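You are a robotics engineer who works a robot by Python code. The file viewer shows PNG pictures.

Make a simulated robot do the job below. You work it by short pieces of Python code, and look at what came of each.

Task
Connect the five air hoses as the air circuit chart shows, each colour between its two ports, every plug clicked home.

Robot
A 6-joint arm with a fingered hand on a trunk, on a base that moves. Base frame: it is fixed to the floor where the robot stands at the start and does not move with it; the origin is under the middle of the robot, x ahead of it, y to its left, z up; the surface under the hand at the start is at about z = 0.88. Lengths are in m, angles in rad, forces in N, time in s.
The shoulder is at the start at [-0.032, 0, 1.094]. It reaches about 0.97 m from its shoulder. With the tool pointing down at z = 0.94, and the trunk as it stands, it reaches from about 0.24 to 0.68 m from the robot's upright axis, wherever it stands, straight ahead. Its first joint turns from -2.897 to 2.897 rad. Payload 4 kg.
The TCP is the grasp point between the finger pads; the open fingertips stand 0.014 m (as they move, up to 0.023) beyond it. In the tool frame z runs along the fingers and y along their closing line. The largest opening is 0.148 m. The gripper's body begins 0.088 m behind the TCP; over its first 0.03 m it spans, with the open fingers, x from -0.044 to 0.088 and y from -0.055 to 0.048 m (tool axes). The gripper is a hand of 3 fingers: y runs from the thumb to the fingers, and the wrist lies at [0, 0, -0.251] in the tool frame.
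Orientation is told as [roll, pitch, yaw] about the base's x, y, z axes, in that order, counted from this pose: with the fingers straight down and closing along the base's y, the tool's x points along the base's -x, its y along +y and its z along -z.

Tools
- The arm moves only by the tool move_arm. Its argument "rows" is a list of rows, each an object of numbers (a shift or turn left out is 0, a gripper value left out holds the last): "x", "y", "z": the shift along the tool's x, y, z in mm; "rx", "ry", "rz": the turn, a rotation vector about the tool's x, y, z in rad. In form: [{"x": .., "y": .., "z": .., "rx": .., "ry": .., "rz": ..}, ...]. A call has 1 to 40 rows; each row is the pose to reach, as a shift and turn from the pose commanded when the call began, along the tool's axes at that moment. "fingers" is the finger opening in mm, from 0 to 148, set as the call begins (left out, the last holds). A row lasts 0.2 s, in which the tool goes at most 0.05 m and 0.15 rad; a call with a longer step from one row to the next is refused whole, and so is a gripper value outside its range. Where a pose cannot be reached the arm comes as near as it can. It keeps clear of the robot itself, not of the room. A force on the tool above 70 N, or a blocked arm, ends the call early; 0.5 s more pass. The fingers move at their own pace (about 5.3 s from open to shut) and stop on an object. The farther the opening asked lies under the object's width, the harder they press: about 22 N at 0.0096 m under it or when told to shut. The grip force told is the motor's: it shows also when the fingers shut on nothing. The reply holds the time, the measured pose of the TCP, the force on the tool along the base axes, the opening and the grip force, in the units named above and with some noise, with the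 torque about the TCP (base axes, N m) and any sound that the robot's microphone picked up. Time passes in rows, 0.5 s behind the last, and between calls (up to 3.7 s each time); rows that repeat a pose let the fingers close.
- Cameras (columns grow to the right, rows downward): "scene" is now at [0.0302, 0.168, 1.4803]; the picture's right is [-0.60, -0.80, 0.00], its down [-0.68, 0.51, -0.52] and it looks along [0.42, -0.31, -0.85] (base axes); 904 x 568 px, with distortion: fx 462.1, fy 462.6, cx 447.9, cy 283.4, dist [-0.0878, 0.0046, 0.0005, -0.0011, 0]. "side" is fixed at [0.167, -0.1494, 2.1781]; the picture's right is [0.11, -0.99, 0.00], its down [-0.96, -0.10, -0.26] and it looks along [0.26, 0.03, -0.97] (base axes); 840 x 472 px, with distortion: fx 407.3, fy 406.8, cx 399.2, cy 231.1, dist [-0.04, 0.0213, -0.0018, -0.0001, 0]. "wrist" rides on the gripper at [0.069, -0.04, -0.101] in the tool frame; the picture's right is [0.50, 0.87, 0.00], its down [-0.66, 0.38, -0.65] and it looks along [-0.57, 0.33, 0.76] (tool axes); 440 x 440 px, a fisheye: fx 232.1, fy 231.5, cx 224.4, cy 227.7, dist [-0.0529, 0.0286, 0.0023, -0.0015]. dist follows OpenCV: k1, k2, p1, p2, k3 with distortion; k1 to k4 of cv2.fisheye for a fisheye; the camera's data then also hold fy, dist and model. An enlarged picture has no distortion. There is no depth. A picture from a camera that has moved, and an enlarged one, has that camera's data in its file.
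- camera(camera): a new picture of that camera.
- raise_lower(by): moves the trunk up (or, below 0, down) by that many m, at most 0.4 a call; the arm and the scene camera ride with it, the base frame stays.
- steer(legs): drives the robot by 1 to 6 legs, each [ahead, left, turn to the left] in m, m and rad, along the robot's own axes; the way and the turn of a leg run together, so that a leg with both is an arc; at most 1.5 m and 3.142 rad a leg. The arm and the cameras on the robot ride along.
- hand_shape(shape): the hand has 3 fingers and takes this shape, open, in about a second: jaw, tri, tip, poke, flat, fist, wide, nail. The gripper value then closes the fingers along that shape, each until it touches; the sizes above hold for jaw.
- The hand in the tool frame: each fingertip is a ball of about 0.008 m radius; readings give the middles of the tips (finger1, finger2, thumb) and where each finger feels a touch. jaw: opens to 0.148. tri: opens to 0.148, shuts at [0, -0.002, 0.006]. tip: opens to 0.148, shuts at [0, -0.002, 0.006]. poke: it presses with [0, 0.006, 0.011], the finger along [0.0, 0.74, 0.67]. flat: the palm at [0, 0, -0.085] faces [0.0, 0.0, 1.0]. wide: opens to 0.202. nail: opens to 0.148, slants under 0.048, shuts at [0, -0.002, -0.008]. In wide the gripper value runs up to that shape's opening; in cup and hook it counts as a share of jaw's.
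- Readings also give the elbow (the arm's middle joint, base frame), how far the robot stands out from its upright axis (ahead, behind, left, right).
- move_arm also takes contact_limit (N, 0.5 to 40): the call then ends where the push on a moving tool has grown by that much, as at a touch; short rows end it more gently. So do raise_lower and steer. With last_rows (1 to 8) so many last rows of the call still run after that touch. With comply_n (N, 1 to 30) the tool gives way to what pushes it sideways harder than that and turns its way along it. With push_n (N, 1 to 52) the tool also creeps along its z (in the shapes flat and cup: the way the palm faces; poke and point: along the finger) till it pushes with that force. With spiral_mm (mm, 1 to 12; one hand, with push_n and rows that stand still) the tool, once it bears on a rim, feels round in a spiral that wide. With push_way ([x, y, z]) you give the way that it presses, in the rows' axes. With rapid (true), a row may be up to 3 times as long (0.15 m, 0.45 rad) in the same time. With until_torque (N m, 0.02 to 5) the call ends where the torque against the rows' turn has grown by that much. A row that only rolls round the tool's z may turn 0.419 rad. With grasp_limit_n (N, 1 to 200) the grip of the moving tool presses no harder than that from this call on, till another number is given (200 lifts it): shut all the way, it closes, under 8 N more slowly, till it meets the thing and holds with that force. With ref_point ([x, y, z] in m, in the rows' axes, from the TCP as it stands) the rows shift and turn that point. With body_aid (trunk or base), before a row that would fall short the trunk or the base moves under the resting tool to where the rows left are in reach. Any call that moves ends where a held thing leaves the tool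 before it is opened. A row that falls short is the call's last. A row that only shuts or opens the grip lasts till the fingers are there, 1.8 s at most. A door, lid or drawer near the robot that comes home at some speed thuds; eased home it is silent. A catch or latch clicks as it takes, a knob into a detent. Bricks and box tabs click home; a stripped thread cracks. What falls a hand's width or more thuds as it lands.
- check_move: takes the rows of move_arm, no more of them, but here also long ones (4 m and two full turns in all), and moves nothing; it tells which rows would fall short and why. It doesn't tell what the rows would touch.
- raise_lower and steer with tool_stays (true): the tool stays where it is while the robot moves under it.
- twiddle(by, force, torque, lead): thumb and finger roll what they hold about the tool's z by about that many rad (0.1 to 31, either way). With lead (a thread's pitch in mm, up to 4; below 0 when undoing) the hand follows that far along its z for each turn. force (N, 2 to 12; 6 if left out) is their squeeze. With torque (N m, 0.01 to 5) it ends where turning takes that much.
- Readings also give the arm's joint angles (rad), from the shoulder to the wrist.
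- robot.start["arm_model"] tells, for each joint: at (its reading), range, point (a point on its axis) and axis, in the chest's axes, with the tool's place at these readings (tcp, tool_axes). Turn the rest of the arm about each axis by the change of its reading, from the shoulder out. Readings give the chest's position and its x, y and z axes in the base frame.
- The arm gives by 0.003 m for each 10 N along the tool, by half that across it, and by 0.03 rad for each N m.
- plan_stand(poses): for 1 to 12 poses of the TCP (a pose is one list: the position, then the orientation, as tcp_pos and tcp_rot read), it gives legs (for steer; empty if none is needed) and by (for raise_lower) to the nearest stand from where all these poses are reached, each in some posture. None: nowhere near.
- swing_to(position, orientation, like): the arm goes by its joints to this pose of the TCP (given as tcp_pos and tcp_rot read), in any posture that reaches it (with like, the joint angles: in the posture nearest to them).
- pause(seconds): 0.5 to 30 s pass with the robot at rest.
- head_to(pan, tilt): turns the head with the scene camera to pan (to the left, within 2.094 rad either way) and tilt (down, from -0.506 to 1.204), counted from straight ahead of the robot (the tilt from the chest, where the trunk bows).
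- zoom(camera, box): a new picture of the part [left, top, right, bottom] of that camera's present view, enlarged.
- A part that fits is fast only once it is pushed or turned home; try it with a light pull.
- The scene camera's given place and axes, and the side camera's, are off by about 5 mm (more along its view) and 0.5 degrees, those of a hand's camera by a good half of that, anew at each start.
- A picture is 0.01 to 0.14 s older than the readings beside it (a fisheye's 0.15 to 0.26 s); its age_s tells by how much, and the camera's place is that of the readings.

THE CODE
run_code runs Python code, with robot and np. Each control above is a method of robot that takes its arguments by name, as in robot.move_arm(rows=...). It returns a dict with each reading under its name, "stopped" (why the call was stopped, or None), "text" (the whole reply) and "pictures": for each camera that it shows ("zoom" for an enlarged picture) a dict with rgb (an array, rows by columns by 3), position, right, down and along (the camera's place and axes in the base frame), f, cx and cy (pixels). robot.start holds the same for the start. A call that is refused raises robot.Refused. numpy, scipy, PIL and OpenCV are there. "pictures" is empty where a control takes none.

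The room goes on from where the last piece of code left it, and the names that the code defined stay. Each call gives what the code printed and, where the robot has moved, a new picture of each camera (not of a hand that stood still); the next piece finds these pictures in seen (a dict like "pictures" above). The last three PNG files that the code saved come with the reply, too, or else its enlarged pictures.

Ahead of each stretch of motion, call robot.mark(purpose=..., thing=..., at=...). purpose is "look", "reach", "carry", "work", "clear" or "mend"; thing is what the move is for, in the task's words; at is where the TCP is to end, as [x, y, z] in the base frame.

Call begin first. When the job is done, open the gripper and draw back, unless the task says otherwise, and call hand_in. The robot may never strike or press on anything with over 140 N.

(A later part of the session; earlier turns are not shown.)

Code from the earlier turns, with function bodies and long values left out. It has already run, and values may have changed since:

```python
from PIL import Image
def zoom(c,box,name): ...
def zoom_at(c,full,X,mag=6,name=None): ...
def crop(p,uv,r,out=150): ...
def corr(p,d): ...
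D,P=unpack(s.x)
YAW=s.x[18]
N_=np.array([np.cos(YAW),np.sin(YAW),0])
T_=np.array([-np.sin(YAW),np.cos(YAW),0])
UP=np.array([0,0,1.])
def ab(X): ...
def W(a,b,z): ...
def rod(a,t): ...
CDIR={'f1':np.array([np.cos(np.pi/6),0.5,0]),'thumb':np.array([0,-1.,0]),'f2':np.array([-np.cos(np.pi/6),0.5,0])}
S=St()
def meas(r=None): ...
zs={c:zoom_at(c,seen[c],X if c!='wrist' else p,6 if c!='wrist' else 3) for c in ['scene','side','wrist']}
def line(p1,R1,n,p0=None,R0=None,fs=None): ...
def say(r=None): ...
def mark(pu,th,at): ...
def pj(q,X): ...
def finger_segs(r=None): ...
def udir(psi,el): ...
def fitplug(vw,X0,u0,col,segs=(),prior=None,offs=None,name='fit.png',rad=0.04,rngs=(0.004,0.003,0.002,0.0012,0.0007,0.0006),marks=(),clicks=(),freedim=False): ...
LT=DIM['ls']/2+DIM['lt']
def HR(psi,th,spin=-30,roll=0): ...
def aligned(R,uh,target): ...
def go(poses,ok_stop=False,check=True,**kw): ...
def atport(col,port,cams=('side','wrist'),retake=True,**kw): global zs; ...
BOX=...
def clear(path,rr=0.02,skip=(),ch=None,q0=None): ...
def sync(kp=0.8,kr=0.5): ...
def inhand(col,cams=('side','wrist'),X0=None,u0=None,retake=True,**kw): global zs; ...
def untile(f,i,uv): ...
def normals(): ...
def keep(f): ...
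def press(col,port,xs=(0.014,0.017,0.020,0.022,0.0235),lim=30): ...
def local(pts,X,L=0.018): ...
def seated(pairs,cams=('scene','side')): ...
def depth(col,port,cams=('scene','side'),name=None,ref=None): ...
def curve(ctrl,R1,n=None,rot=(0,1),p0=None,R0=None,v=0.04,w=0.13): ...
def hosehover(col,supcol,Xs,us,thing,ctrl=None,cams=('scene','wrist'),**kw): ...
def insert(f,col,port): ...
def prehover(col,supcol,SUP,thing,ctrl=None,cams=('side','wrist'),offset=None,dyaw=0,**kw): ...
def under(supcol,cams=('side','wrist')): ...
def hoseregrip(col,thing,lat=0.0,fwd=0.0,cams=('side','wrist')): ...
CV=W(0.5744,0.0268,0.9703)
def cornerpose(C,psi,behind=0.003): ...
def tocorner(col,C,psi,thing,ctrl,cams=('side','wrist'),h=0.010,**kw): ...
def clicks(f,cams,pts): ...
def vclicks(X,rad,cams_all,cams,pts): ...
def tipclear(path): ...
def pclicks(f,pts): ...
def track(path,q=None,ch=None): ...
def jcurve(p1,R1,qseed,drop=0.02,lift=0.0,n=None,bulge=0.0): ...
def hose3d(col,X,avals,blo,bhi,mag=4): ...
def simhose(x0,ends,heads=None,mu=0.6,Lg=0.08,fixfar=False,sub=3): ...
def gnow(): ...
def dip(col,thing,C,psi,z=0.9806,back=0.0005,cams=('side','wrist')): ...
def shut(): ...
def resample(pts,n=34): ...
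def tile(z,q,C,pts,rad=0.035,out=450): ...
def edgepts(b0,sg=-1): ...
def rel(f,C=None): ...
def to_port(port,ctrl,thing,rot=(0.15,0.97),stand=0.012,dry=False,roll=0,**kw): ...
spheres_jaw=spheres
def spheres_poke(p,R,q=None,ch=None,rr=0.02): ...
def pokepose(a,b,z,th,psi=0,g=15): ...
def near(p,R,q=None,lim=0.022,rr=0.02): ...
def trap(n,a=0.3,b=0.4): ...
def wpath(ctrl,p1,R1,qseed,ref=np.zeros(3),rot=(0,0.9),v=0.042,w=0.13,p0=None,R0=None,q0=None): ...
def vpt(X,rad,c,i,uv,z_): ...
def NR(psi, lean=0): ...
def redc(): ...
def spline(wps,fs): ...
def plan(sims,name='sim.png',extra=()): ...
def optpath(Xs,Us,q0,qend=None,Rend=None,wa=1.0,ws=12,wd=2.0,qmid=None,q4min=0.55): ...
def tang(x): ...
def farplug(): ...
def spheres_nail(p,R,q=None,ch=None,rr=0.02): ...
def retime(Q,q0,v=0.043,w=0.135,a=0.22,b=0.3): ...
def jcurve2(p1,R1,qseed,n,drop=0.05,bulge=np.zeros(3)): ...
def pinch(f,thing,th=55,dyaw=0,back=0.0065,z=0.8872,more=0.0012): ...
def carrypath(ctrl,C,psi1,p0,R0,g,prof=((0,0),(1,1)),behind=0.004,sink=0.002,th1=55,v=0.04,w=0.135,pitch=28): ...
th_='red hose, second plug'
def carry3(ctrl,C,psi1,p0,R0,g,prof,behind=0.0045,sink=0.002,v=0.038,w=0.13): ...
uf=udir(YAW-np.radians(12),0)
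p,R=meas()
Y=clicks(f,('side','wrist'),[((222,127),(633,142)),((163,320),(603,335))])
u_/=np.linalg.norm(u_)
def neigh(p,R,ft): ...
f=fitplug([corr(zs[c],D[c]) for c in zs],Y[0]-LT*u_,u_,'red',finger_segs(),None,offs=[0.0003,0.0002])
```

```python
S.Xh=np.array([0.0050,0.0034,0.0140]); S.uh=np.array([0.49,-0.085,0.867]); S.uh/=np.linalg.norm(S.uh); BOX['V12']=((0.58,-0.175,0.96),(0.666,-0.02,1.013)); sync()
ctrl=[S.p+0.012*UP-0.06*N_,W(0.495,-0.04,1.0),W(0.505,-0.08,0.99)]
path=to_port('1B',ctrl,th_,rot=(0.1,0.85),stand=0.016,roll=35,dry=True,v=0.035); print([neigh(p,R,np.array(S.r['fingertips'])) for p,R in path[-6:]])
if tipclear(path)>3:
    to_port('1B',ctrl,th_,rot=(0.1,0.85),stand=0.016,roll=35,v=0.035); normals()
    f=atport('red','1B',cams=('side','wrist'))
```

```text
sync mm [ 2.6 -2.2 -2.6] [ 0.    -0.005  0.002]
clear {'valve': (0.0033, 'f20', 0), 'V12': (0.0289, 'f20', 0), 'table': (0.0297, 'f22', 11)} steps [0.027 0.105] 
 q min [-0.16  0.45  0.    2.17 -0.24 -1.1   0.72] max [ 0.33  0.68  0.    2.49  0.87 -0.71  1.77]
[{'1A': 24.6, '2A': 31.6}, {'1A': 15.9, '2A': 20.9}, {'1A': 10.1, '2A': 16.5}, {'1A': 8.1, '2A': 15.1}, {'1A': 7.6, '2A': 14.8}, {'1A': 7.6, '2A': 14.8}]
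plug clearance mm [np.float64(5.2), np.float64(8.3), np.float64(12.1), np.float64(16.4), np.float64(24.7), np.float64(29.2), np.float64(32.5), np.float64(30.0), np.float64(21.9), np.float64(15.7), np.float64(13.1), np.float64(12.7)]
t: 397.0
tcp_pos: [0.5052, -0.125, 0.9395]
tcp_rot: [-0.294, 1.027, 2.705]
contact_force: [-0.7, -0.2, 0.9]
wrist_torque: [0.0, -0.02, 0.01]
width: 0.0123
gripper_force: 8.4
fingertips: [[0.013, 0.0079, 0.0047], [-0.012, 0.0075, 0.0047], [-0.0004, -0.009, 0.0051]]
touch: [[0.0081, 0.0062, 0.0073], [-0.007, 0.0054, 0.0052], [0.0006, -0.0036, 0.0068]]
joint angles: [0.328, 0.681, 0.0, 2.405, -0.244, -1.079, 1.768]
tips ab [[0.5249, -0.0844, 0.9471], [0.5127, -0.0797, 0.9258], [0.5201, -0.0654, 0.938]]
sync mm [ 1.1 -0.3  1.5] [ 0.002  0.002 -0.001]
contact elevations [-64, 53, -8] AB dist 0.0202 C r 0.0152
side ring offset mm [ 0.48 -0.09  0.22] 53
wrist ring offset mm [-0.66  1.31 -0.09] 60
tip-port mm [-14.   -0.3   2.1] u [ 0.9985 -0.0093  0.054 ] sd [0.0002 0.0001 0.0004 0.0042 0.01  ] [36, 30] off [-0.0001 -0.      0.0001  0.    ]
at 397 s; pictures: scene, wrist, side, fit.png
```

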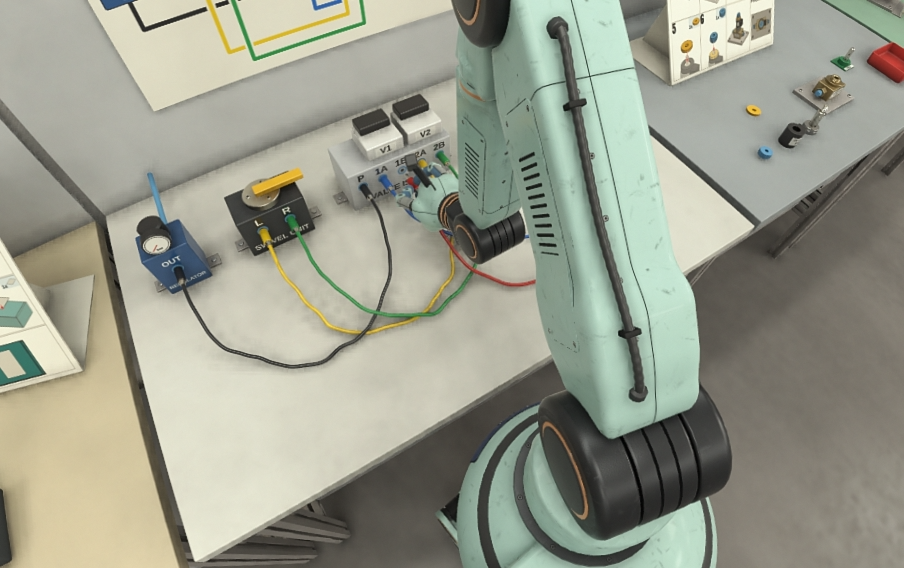

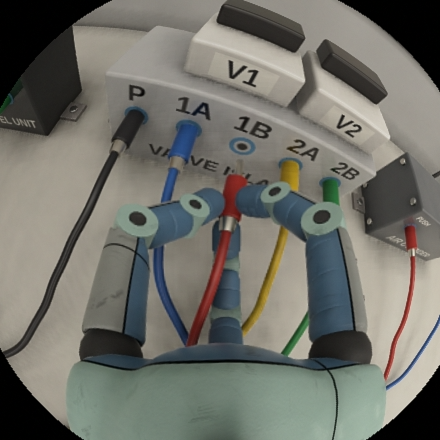

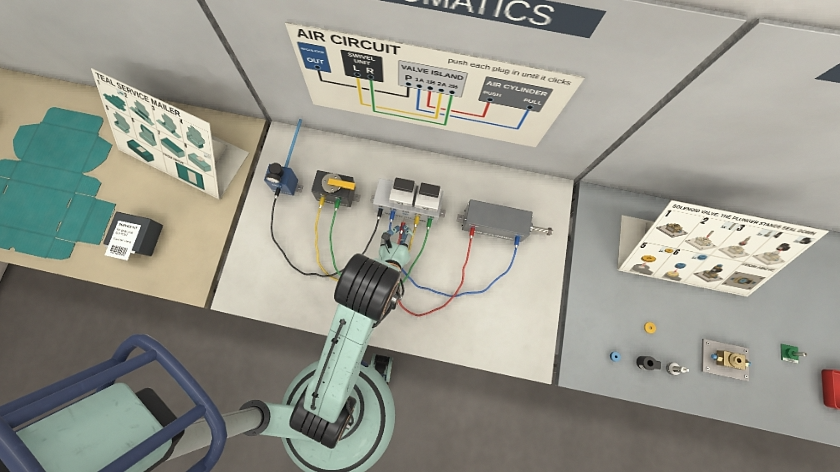

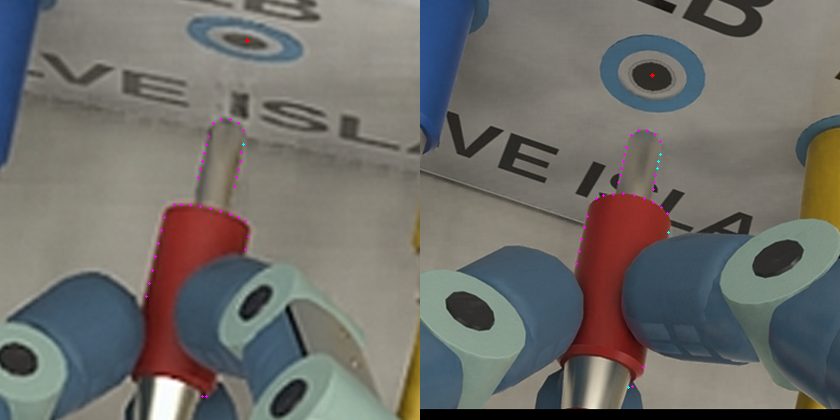

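```python
keep(f); f2=atport('red','1B',cams=('side','scene'),name='fit0.png'); f=atport('red','1B',cams=('side','wrist','scene'))
```

```text
hand [0.0045 0.0031 0.0153] [ 0.5353 -0.0817  0.8407]
side ring offset mm [ 0.09 -0.15  0.14] 52
scene ring offset mm [-0.07 -0.14  0.02] 58
tip-port mm [-13.8  -0.5   1.5] u [ 0.9985 -0.0103  0.0531] sd [0.0002 0.0001 0.0003 0.0049 0.0103] [36, 27] off [ 0.  0. -0. -0.]
side ring offset mm [ 0.12 -0.18  0.14] 52
wrist ring offset mm [-0.65  1.33 -0.09] 60
scene ring offset mm [-0.07 -0.14  0.02] 58
tip-port mm [-13.8  -0.4   1.7] u [ 0.9985 -0.0086  0.0542] sd [0.0002 0.0001 0.0003 0.0038 0.0078] [37, 27, 27] off [ 0.      0.      0.     -0.0001  0.      0.    ]
at 397 s; pictures: fit0.png, fit.png
```

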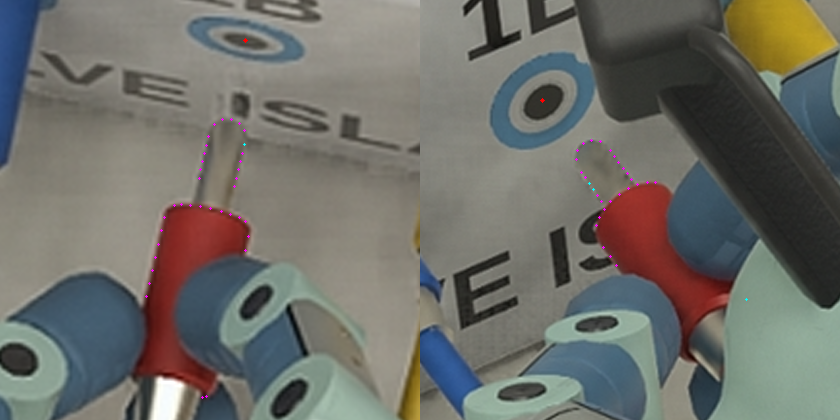

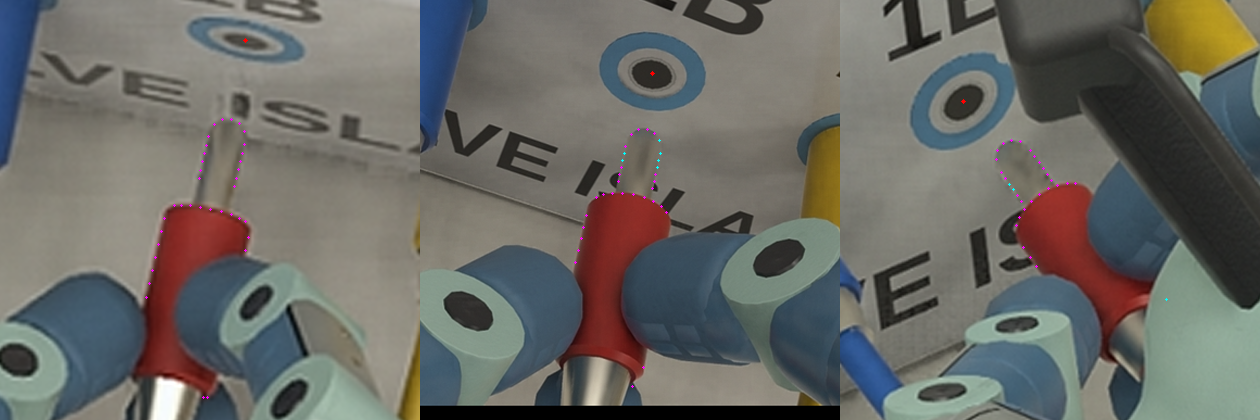

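```python
keep(f); insert(f,'red','1B')
zoom('wrist',[160,130,310,280],'w')
```

```text
hand [0.0043 0.0034 0.0157] [ 0.5353 -0.0824  0.8406]
entered [-3.1, 0.0, 0.5] None depth 0.005935941418288608
t: 400.6
tcp_pos: [0.5378, -0.1278, 0.941]
tcp_rot: [-0.264, 0.968, 2.738]
contact_force: [-15.8, 1.2, -0.3]
wrist_torque: [-0.02, -0.13, -0.14]
width: 0.0129
gripper_force: 22.2
fingertips: [[0.0106, 0.0086, 0.0045], [-0.0137, 0.0072, 0.0043], [-0.0005, -0.008, 0.0043]]
touch: [[0.0104, 0.0048, 0.0117], [-0.008, 0.0063, 0.0046], [-0.0004, -0.0039, 0.0047]]
joint angles: [0.307, 0.656, 0.0, 2.292, -0.255, -0.881, 1.812]
heard: snap
tips ab [[0.5566, -0.0842, 0.946], [0.5434, -0.0787, 0.9263], [0.5518, -0.0659, 0.9394]]
depth 0.018881476632126318
pull [ 5.8903 -0.6201  1.2   ] depth 0.0174284235200814 None
at 401 s; pictures: scene, wrist, side, w.png
```

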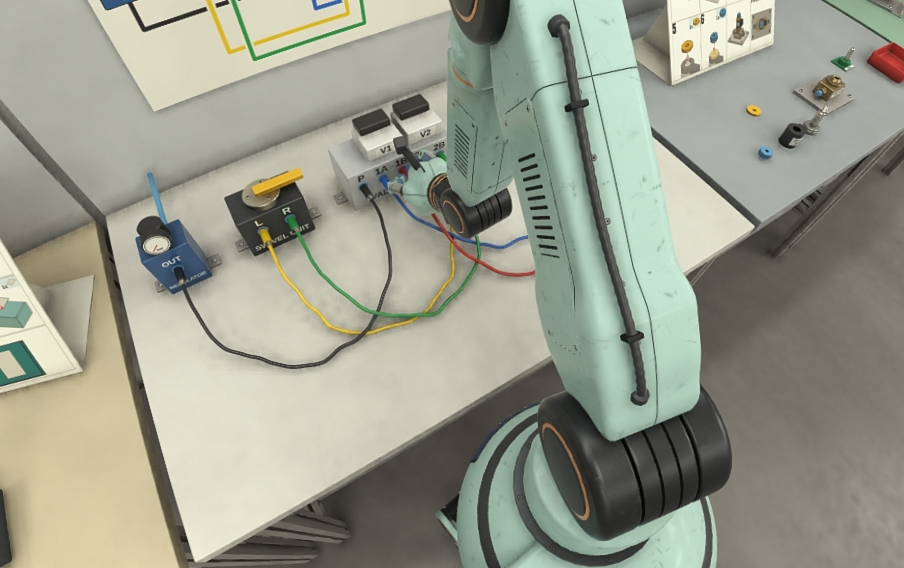

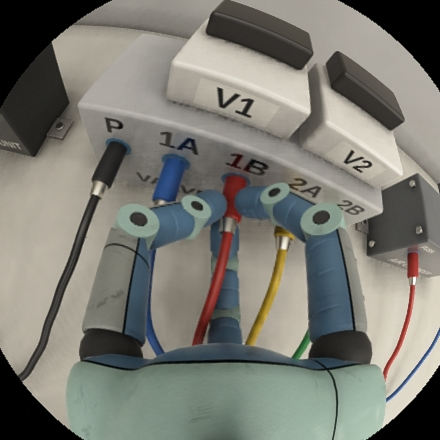

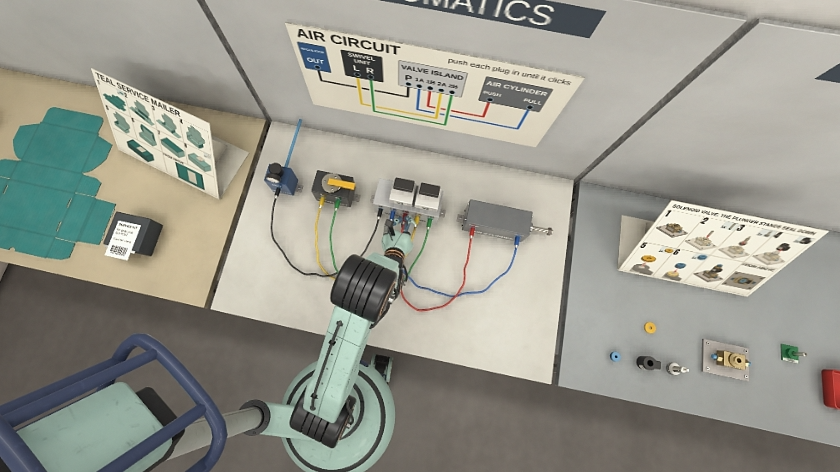

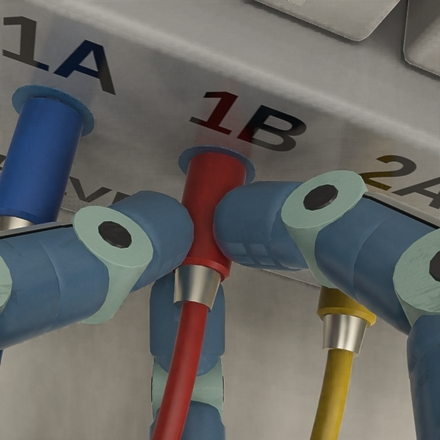

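```python
def neigh3(p,R,rr):
    out={}
    for on in ('1A','1B','2A'):
        s=np.arange(0,0.11,0.002); oc=P[on]-np.outer(s,N_)-np.outer(np.maximum(0,s-0.036)**2*3.2,UP); orad=np.where(s<0.028,0.0068,np.where(s<0.036,0.005,0.003))
        for nm in ('f1','f2','thumb'):
            sp=[x for x in spheres_jaw(p,R,rr=rr) if x[0][:-1]==nm]
            for a,b in zip(sp[:-1],sp[1:]):
                for t in np.linspace(0,1,6): out[on]=min(out.get(on,1),(np.linalg.norm(oc-(a[1]+(b[1]-a[1])*t),axis=1)-orad).min()-(a[2]+(b[2]-a[2])*t))
    return {k:round(float(v)*1e3,1) for k,v in out.items()}
pm,Rm=meas(); print(ab(pm),ab(S.p))
offs=[(0.001,0,0),(0.001,-0.001,-0.001),(0.0,-0.005,-0.002),(-0.001,-0.011,0.001),(-0.003,-0.014,0.008),(-0.006,-0.014,0.02),(-0.012,-0.013,0.04),(-0.02,-0.012,0.07)]
for o in offs: print(o,neigh3(S.p+W(*o),S.R,0.019),{k:v for k,v in near(S.p+W(*o),S.R,lim=0.012,rr=0.019).items()})
print([np.round(ab(S.p+S.R@(c*0.019+0.006*UP)-P['1B'])*1e3,1) for c in CDIR.values()])
```

```text
[ 0.5464 -0.0745  0.9401] [ 0.5426 -0.0743  0.94  ]
(0.001, 0, 0) {'1A': -0.4, '1B': -0.3, '2A': 12.6} {'valve:f10': 0.009}
(0.001, -0.001, -0.001) {'1A': -0.2, '1B': 0.4, '2A': 11.8} {'valve:f10': 0.009}
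(0.0, -0.005, -0.002) {'1A': 2.1, '1B': 2.6, '2A': 7.9} {'valve:f10': 0.01}
(-0.001, -0.011, 0.001) {'1A': 8.5, '1B': -2.2, '2A': 1.5} {'valve:f10': 0.011}
(-0.003, -0.014, 0.008) {'1A': 15.8, '1B': 0.3, '2A': -0.1} {}
(-0.006, -0.014, 0.02) {'1A': 24.5, '1B': 6.3, '2A': 6.5} {}
(-0.012, -0.013, 0.04) {'1A': 39.8, '1B': 20.0, '2A': 21.7} {}
(-0.02, -0.012, 0.07) {'1A': 67.2, '1B': 48.2, '2A': 50.1} {}
[array([-18.8,  -8.1,  14.2]), array([-25.2,  22.8,   4.7]), array([-36.4,  -2.6, -13.1])]
at 401 s; pictures: none, as the robot has not moved
```

```python
offs=[(0.003,0,0),(0.003,-0.001,-0.001),(0.002,-0.005,-0.0025),(0.0,-0.0105,-0.0015),(-0.003,-0.0135,0.006),(-0.006,-0.013,0.02),(-0.010,-0.013,0.04),(-0.014,-0.013,0.06)]
pend=W(0.535,-0.10,1.13); mark('clear',th_,pend)
r=go([(S.p+W(*o),S.R) for o in offs],fingers=22); print(r['contact_force'],r.get('touch'),r.get('heard'))
path=line(pend,S.R,7,fs=trap(7,0.3,0.5)); b_=clear(path,rr=0.04)
r=go(path,fingers=60); say()
zoom('side',[270,0,600,186],'chart'); zoom('side',[240,150,570,336],'all')
```

```text
[-0.1, -0.4, -0.9] None None
clear {'V12': (0.0249, 'f10', 0)} steps [0.029 0.   ] 
 q min [ 0.36  0.13  0.    2.3  -0.7  -0.77  1.88] max [ 0.4   0.44  0.    2.38 -0.36 -0.44  2.25]
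t: 405.3
tcp_pos: [0.5208, -0.1527, 1.1294]
tcp_rot: [-0.262, 0.968, 2.74]
contact_force: [0.3, -0.1, 0.6]
wrist_torque: [0.0, 0.01, -0.03]
width: 0.0595
gripper_force: 0.2
fingertips: [[0.0328, 0.0185, 0.0054], [-0.0334, 0.0186, 0.0062], [-0.0001, -0.0382, 0.0055]]
joint angles: [0.408, 0.131, 0.0, 2.304, -0.723, -0.443, 2.267]
tips ab [[0.5541, -0.1241, 1.1507], [0.5189, -0.113, 1.0958], [0.5411, -0.0627, 1.1319]]
at 405 s; pictures: scene, wrist, side, chart.png, all.png
```

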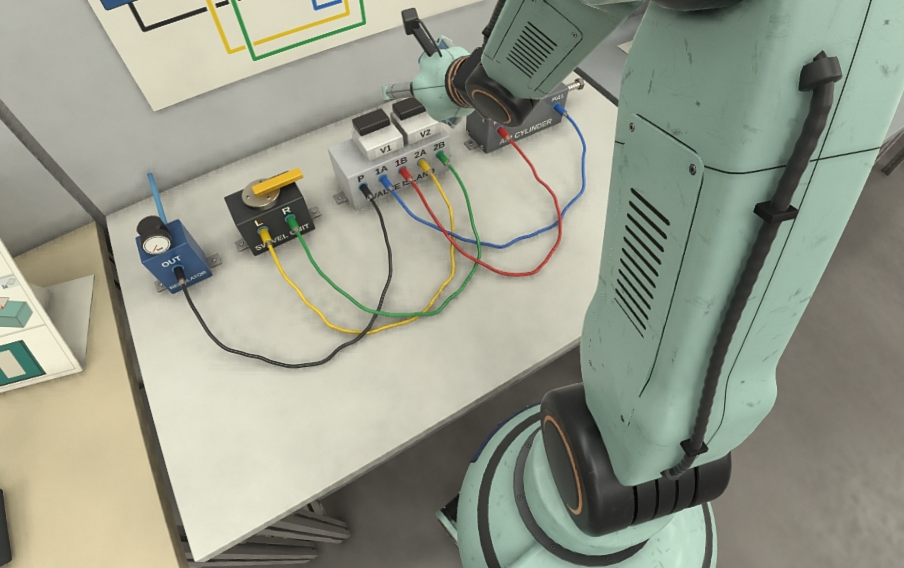

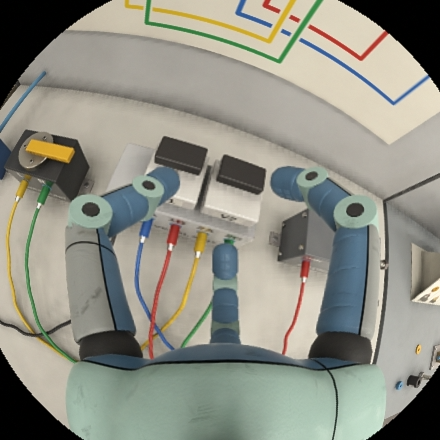

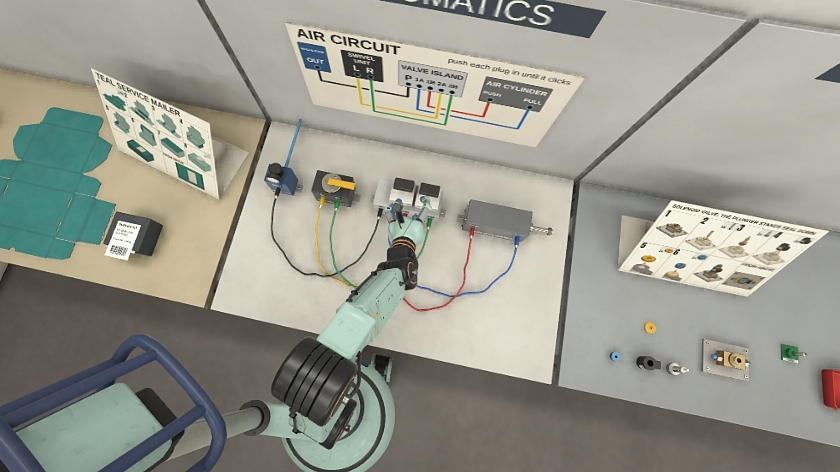

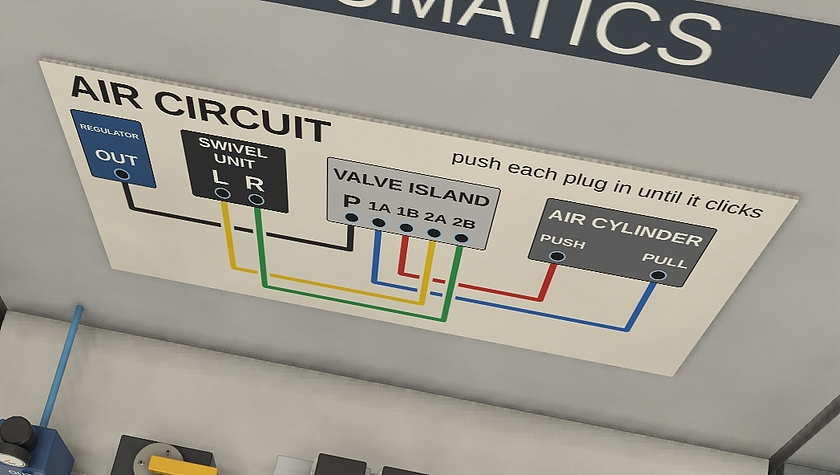

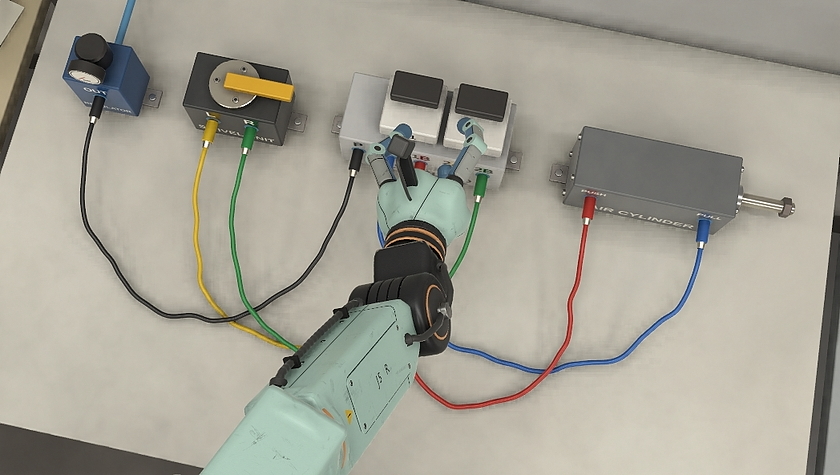

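```python
pairs=[('black','OUT'),('yellow','L'),('green','R'),('black','P'),('blue','1A'),('red','1B'),('yellow','2A'),('green','2B'),('red','PUSH'),('blue','PULL')]
tl=[]
for col,port in pairs:
    cams=('scene','wrist') if port in('1A','1B','2A') else ('scene','side'); vw=[]
    for c in cams: vw.append(corr(zoom_at(c,robot.camera(camera=c)['pictures'][c],P[port]-0.01*N_),D[c]))
    X0=P[port]-0.0142*N_
    try:
        g=fitplug(vw,X0,N_,col,(),lambda X,u:[(X-X0)@T_/0.0003,(X-X0)[2]/0.0003,u@T_/0.01,u[2]/0.01],offs=[0.0002,0.0002 if cams[1]=='side' else 0.002],rngs=(0.002,0.0012,0.0009,0.0009),name=None,rad=0.03)
        print(port,col,'gap mm',round(((P[port]-g['X'])@N_-0.0137)*1000,1),g['n'])
    except Exception as ex: print(port,ex)
    tl.append(np.vstack([crop(q,pj(q,P[port]-0.012*N_)[0],0.028*q['f']/((P[port]-q['position'])@q['along']),240)[0] for q in vw]))
Image.fromarray(np.vstack([np.hstack(tl[:5]),np.hstack(tl[5:])])).save('seated.png')
print([(l['t'],l['heard']) for l in S.log if l.get('heard')])
```

```text
OUT black gap mm 0.2 [34, 37]
L yellow gap mm 1.6 [36, 35]
R green gap mm 0.5 [33, 33]
P black gap mm -0.2 [35, 37]
1A blue gap mm 1.2 [33, 25]
1B red gap mm 0.6 [35, 35]
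2A yellow gap mm 0.6 [35, 35]
2B green gap mm 0.2 [34, 33]
PUSH red gap mm 0.3 [34, 33]
PULL blue gap mm -0.2 [34, 34]
[(60.9, 'snap'), (95.4, 'snap'), (122.3, 'snap'), (148.7, 'snap'), (176.5, 'snap'), (217.1, 'snap'), (242.7, 'snap'), (254.6, 'thud'), (270.6, 'snap'), (370.7, 'snap'), (400.6, 'snap')]
at 405 s; pictures: seated.png
```

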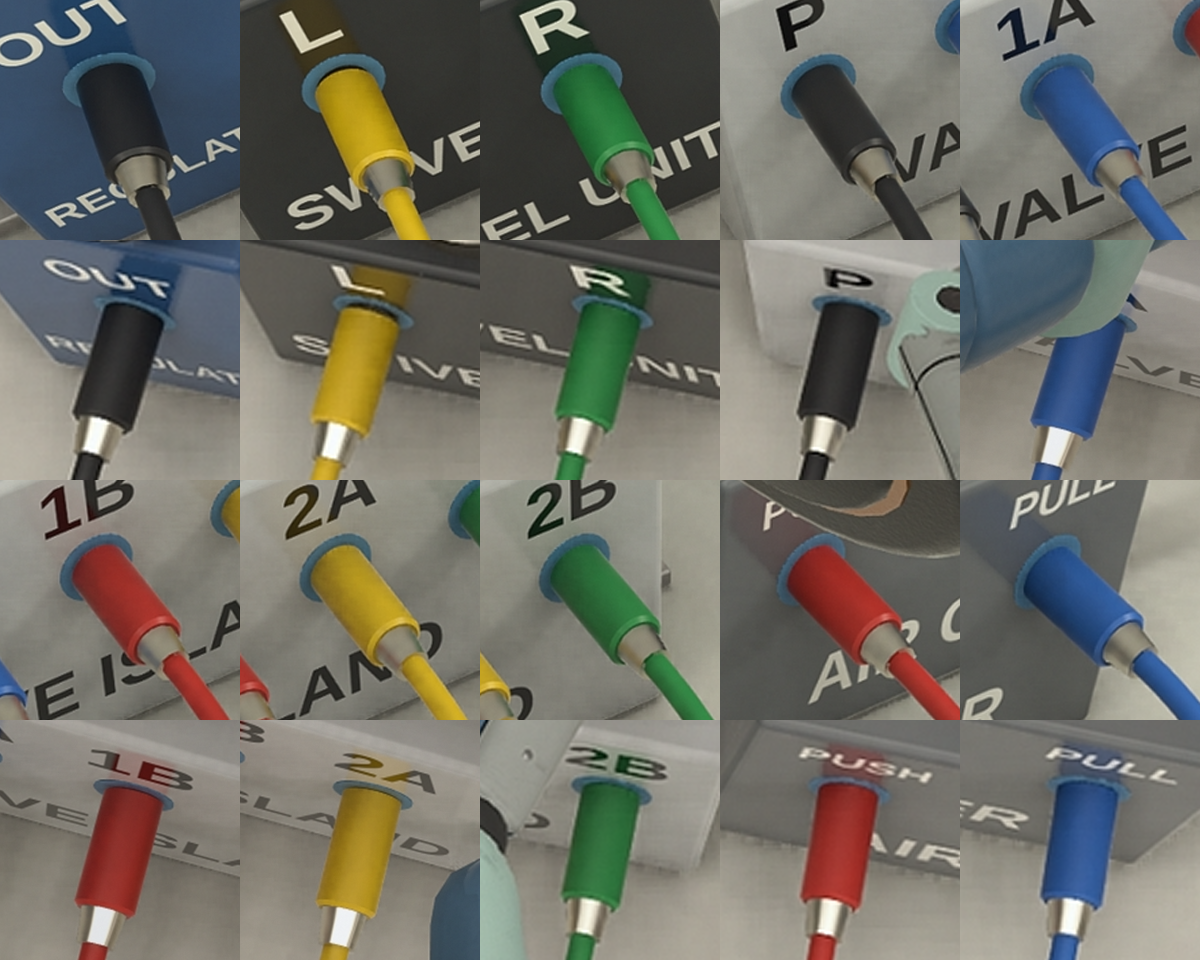

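```python
for i,l in enumerate(S.log):
    if l.get('heard')=='snap':
        print('--',l['t'],[(k['t'],round(float(np.array(k['tcp_pos'])@N_),4),round(float(np.array(k['contact_force'])@N_),1),k.get('heard'),bool(k['stopped'])) for k in S.log[i-2:i+4]])
```

```text
-- 60.9 [(56.0, 0.523, -0.3, None, False), (59.1, 0.5457, -1.8, None, True), (60.9, 0.5506, -12.2, 'snap', False), (62.0, 0.5493, 8.5, None, False), (63.8, 0.5298, 0.2, None, False), (68.4, 0.4031, -0.3, None, False)]
-- 95.4 [(91.9, 0.5225, -0.3, None, False), (94.0, 0.5429, -5.1, None, False), (95.4, 0.5515, -14.8, 'snap', False), (96.5, 0.5522, 4.5, None, False), (98.2, 0.5352, 0.3, None, False), (102.7, 0.2921, -0.0, None, False)]
-- 122.3 [(119.8, 0.5401, -4.9, None, False), (121.3, 0.5477, -18.9, None, False), (122.3, 0.5516, -17.9, 'snap', False), (123.3, 0.55, 4.9, None, False), (125.0, 0.535, -0.3, None, False), (130.3, 0.2727, 0.0, None, False)]
-- 148.7 [(145.2, 0.5237, -0.8, None, False), (147.2, 0.5387, -3.9, None, False), (148.7, 0.5512, -17.1, 'snap', False), (149.6, 0.549, 8.5, None, False), (151.3, 0.5333, 0.8, None, False), (157.3, 0.2488, -0.6, None, False)]
-- 176.5 [(172.8, 0.5239, -0.3, None, False), (174.8, 0.5399, -4.2, None, False), (176.5, 0.5536, -17.5, 'snap', False), (177.6, 0.5503, 6.3, None, False), (179.2, 0.5364, 0.0, None, False), (185.7, 0.2539, -0.4, None, False)]
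-- 217.1 [(213.6, 0.5221, 0.0, None, False), (215.6, 0.5431, -4.4, None, False), (217.1, 0.5552, -18.6, 'snap', False), (217.9, 0.5535, 3.3, None, False), (219.6, 0.5392, 0.0, None, False), (220.9, 0.5381, 0.5, None, False)]
-- 242.7 [(239.2, 0.5228, 0.1, None, False), (241.2, 0.5388, -3.7, None, False), (242.7, 0.5528, -18.4, 'snap', False), (243.5, 0.5506, 6.4, None, False), (245.1, 0.5334, 0.1, None, False), (250.4, 0.1953, -0.2, None, False)]
-- 270.6 [(266.8, 0.5203, -0.4, None, False), (269.2, 0.5395, -3.1, None, False), (270.6, 0.5527, -16.7, 'snap', False), (271.6, 0.5501, 8.1, None, False), (273.6, 0.5363, 0.0, None, False), (275.2, 0.5363, 1.0, None, False)]
-- 370.7 [(366.7, 0.5209, -0.2, None, False), (369.3, 0.5419, -2.6, None, False), (370.7, 0.5547, -18.3, 'snap', False), (371.7, 0.5528, 5.2, None, False), (373.4, 0.5384, -0.2, None, False), (378.7, 0.2327, 0.0, None, False)]
-- 400.6 [(397.0, 0.5151, -0.7, None, False), (399.2, 0.5349, -3.1, None, False), (400.6, 0.5478, -15.8, 'snap', False), (401.5, 0.5464, 5.9, None, False), (403.5, 0.5259, -0.1, None, False), (405.3, 0.5334, 0.3, None, False)]
at 405 s; pictures: none, as the robot has not moved
```

Request:
hand_in()

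```text
Handed in.
```

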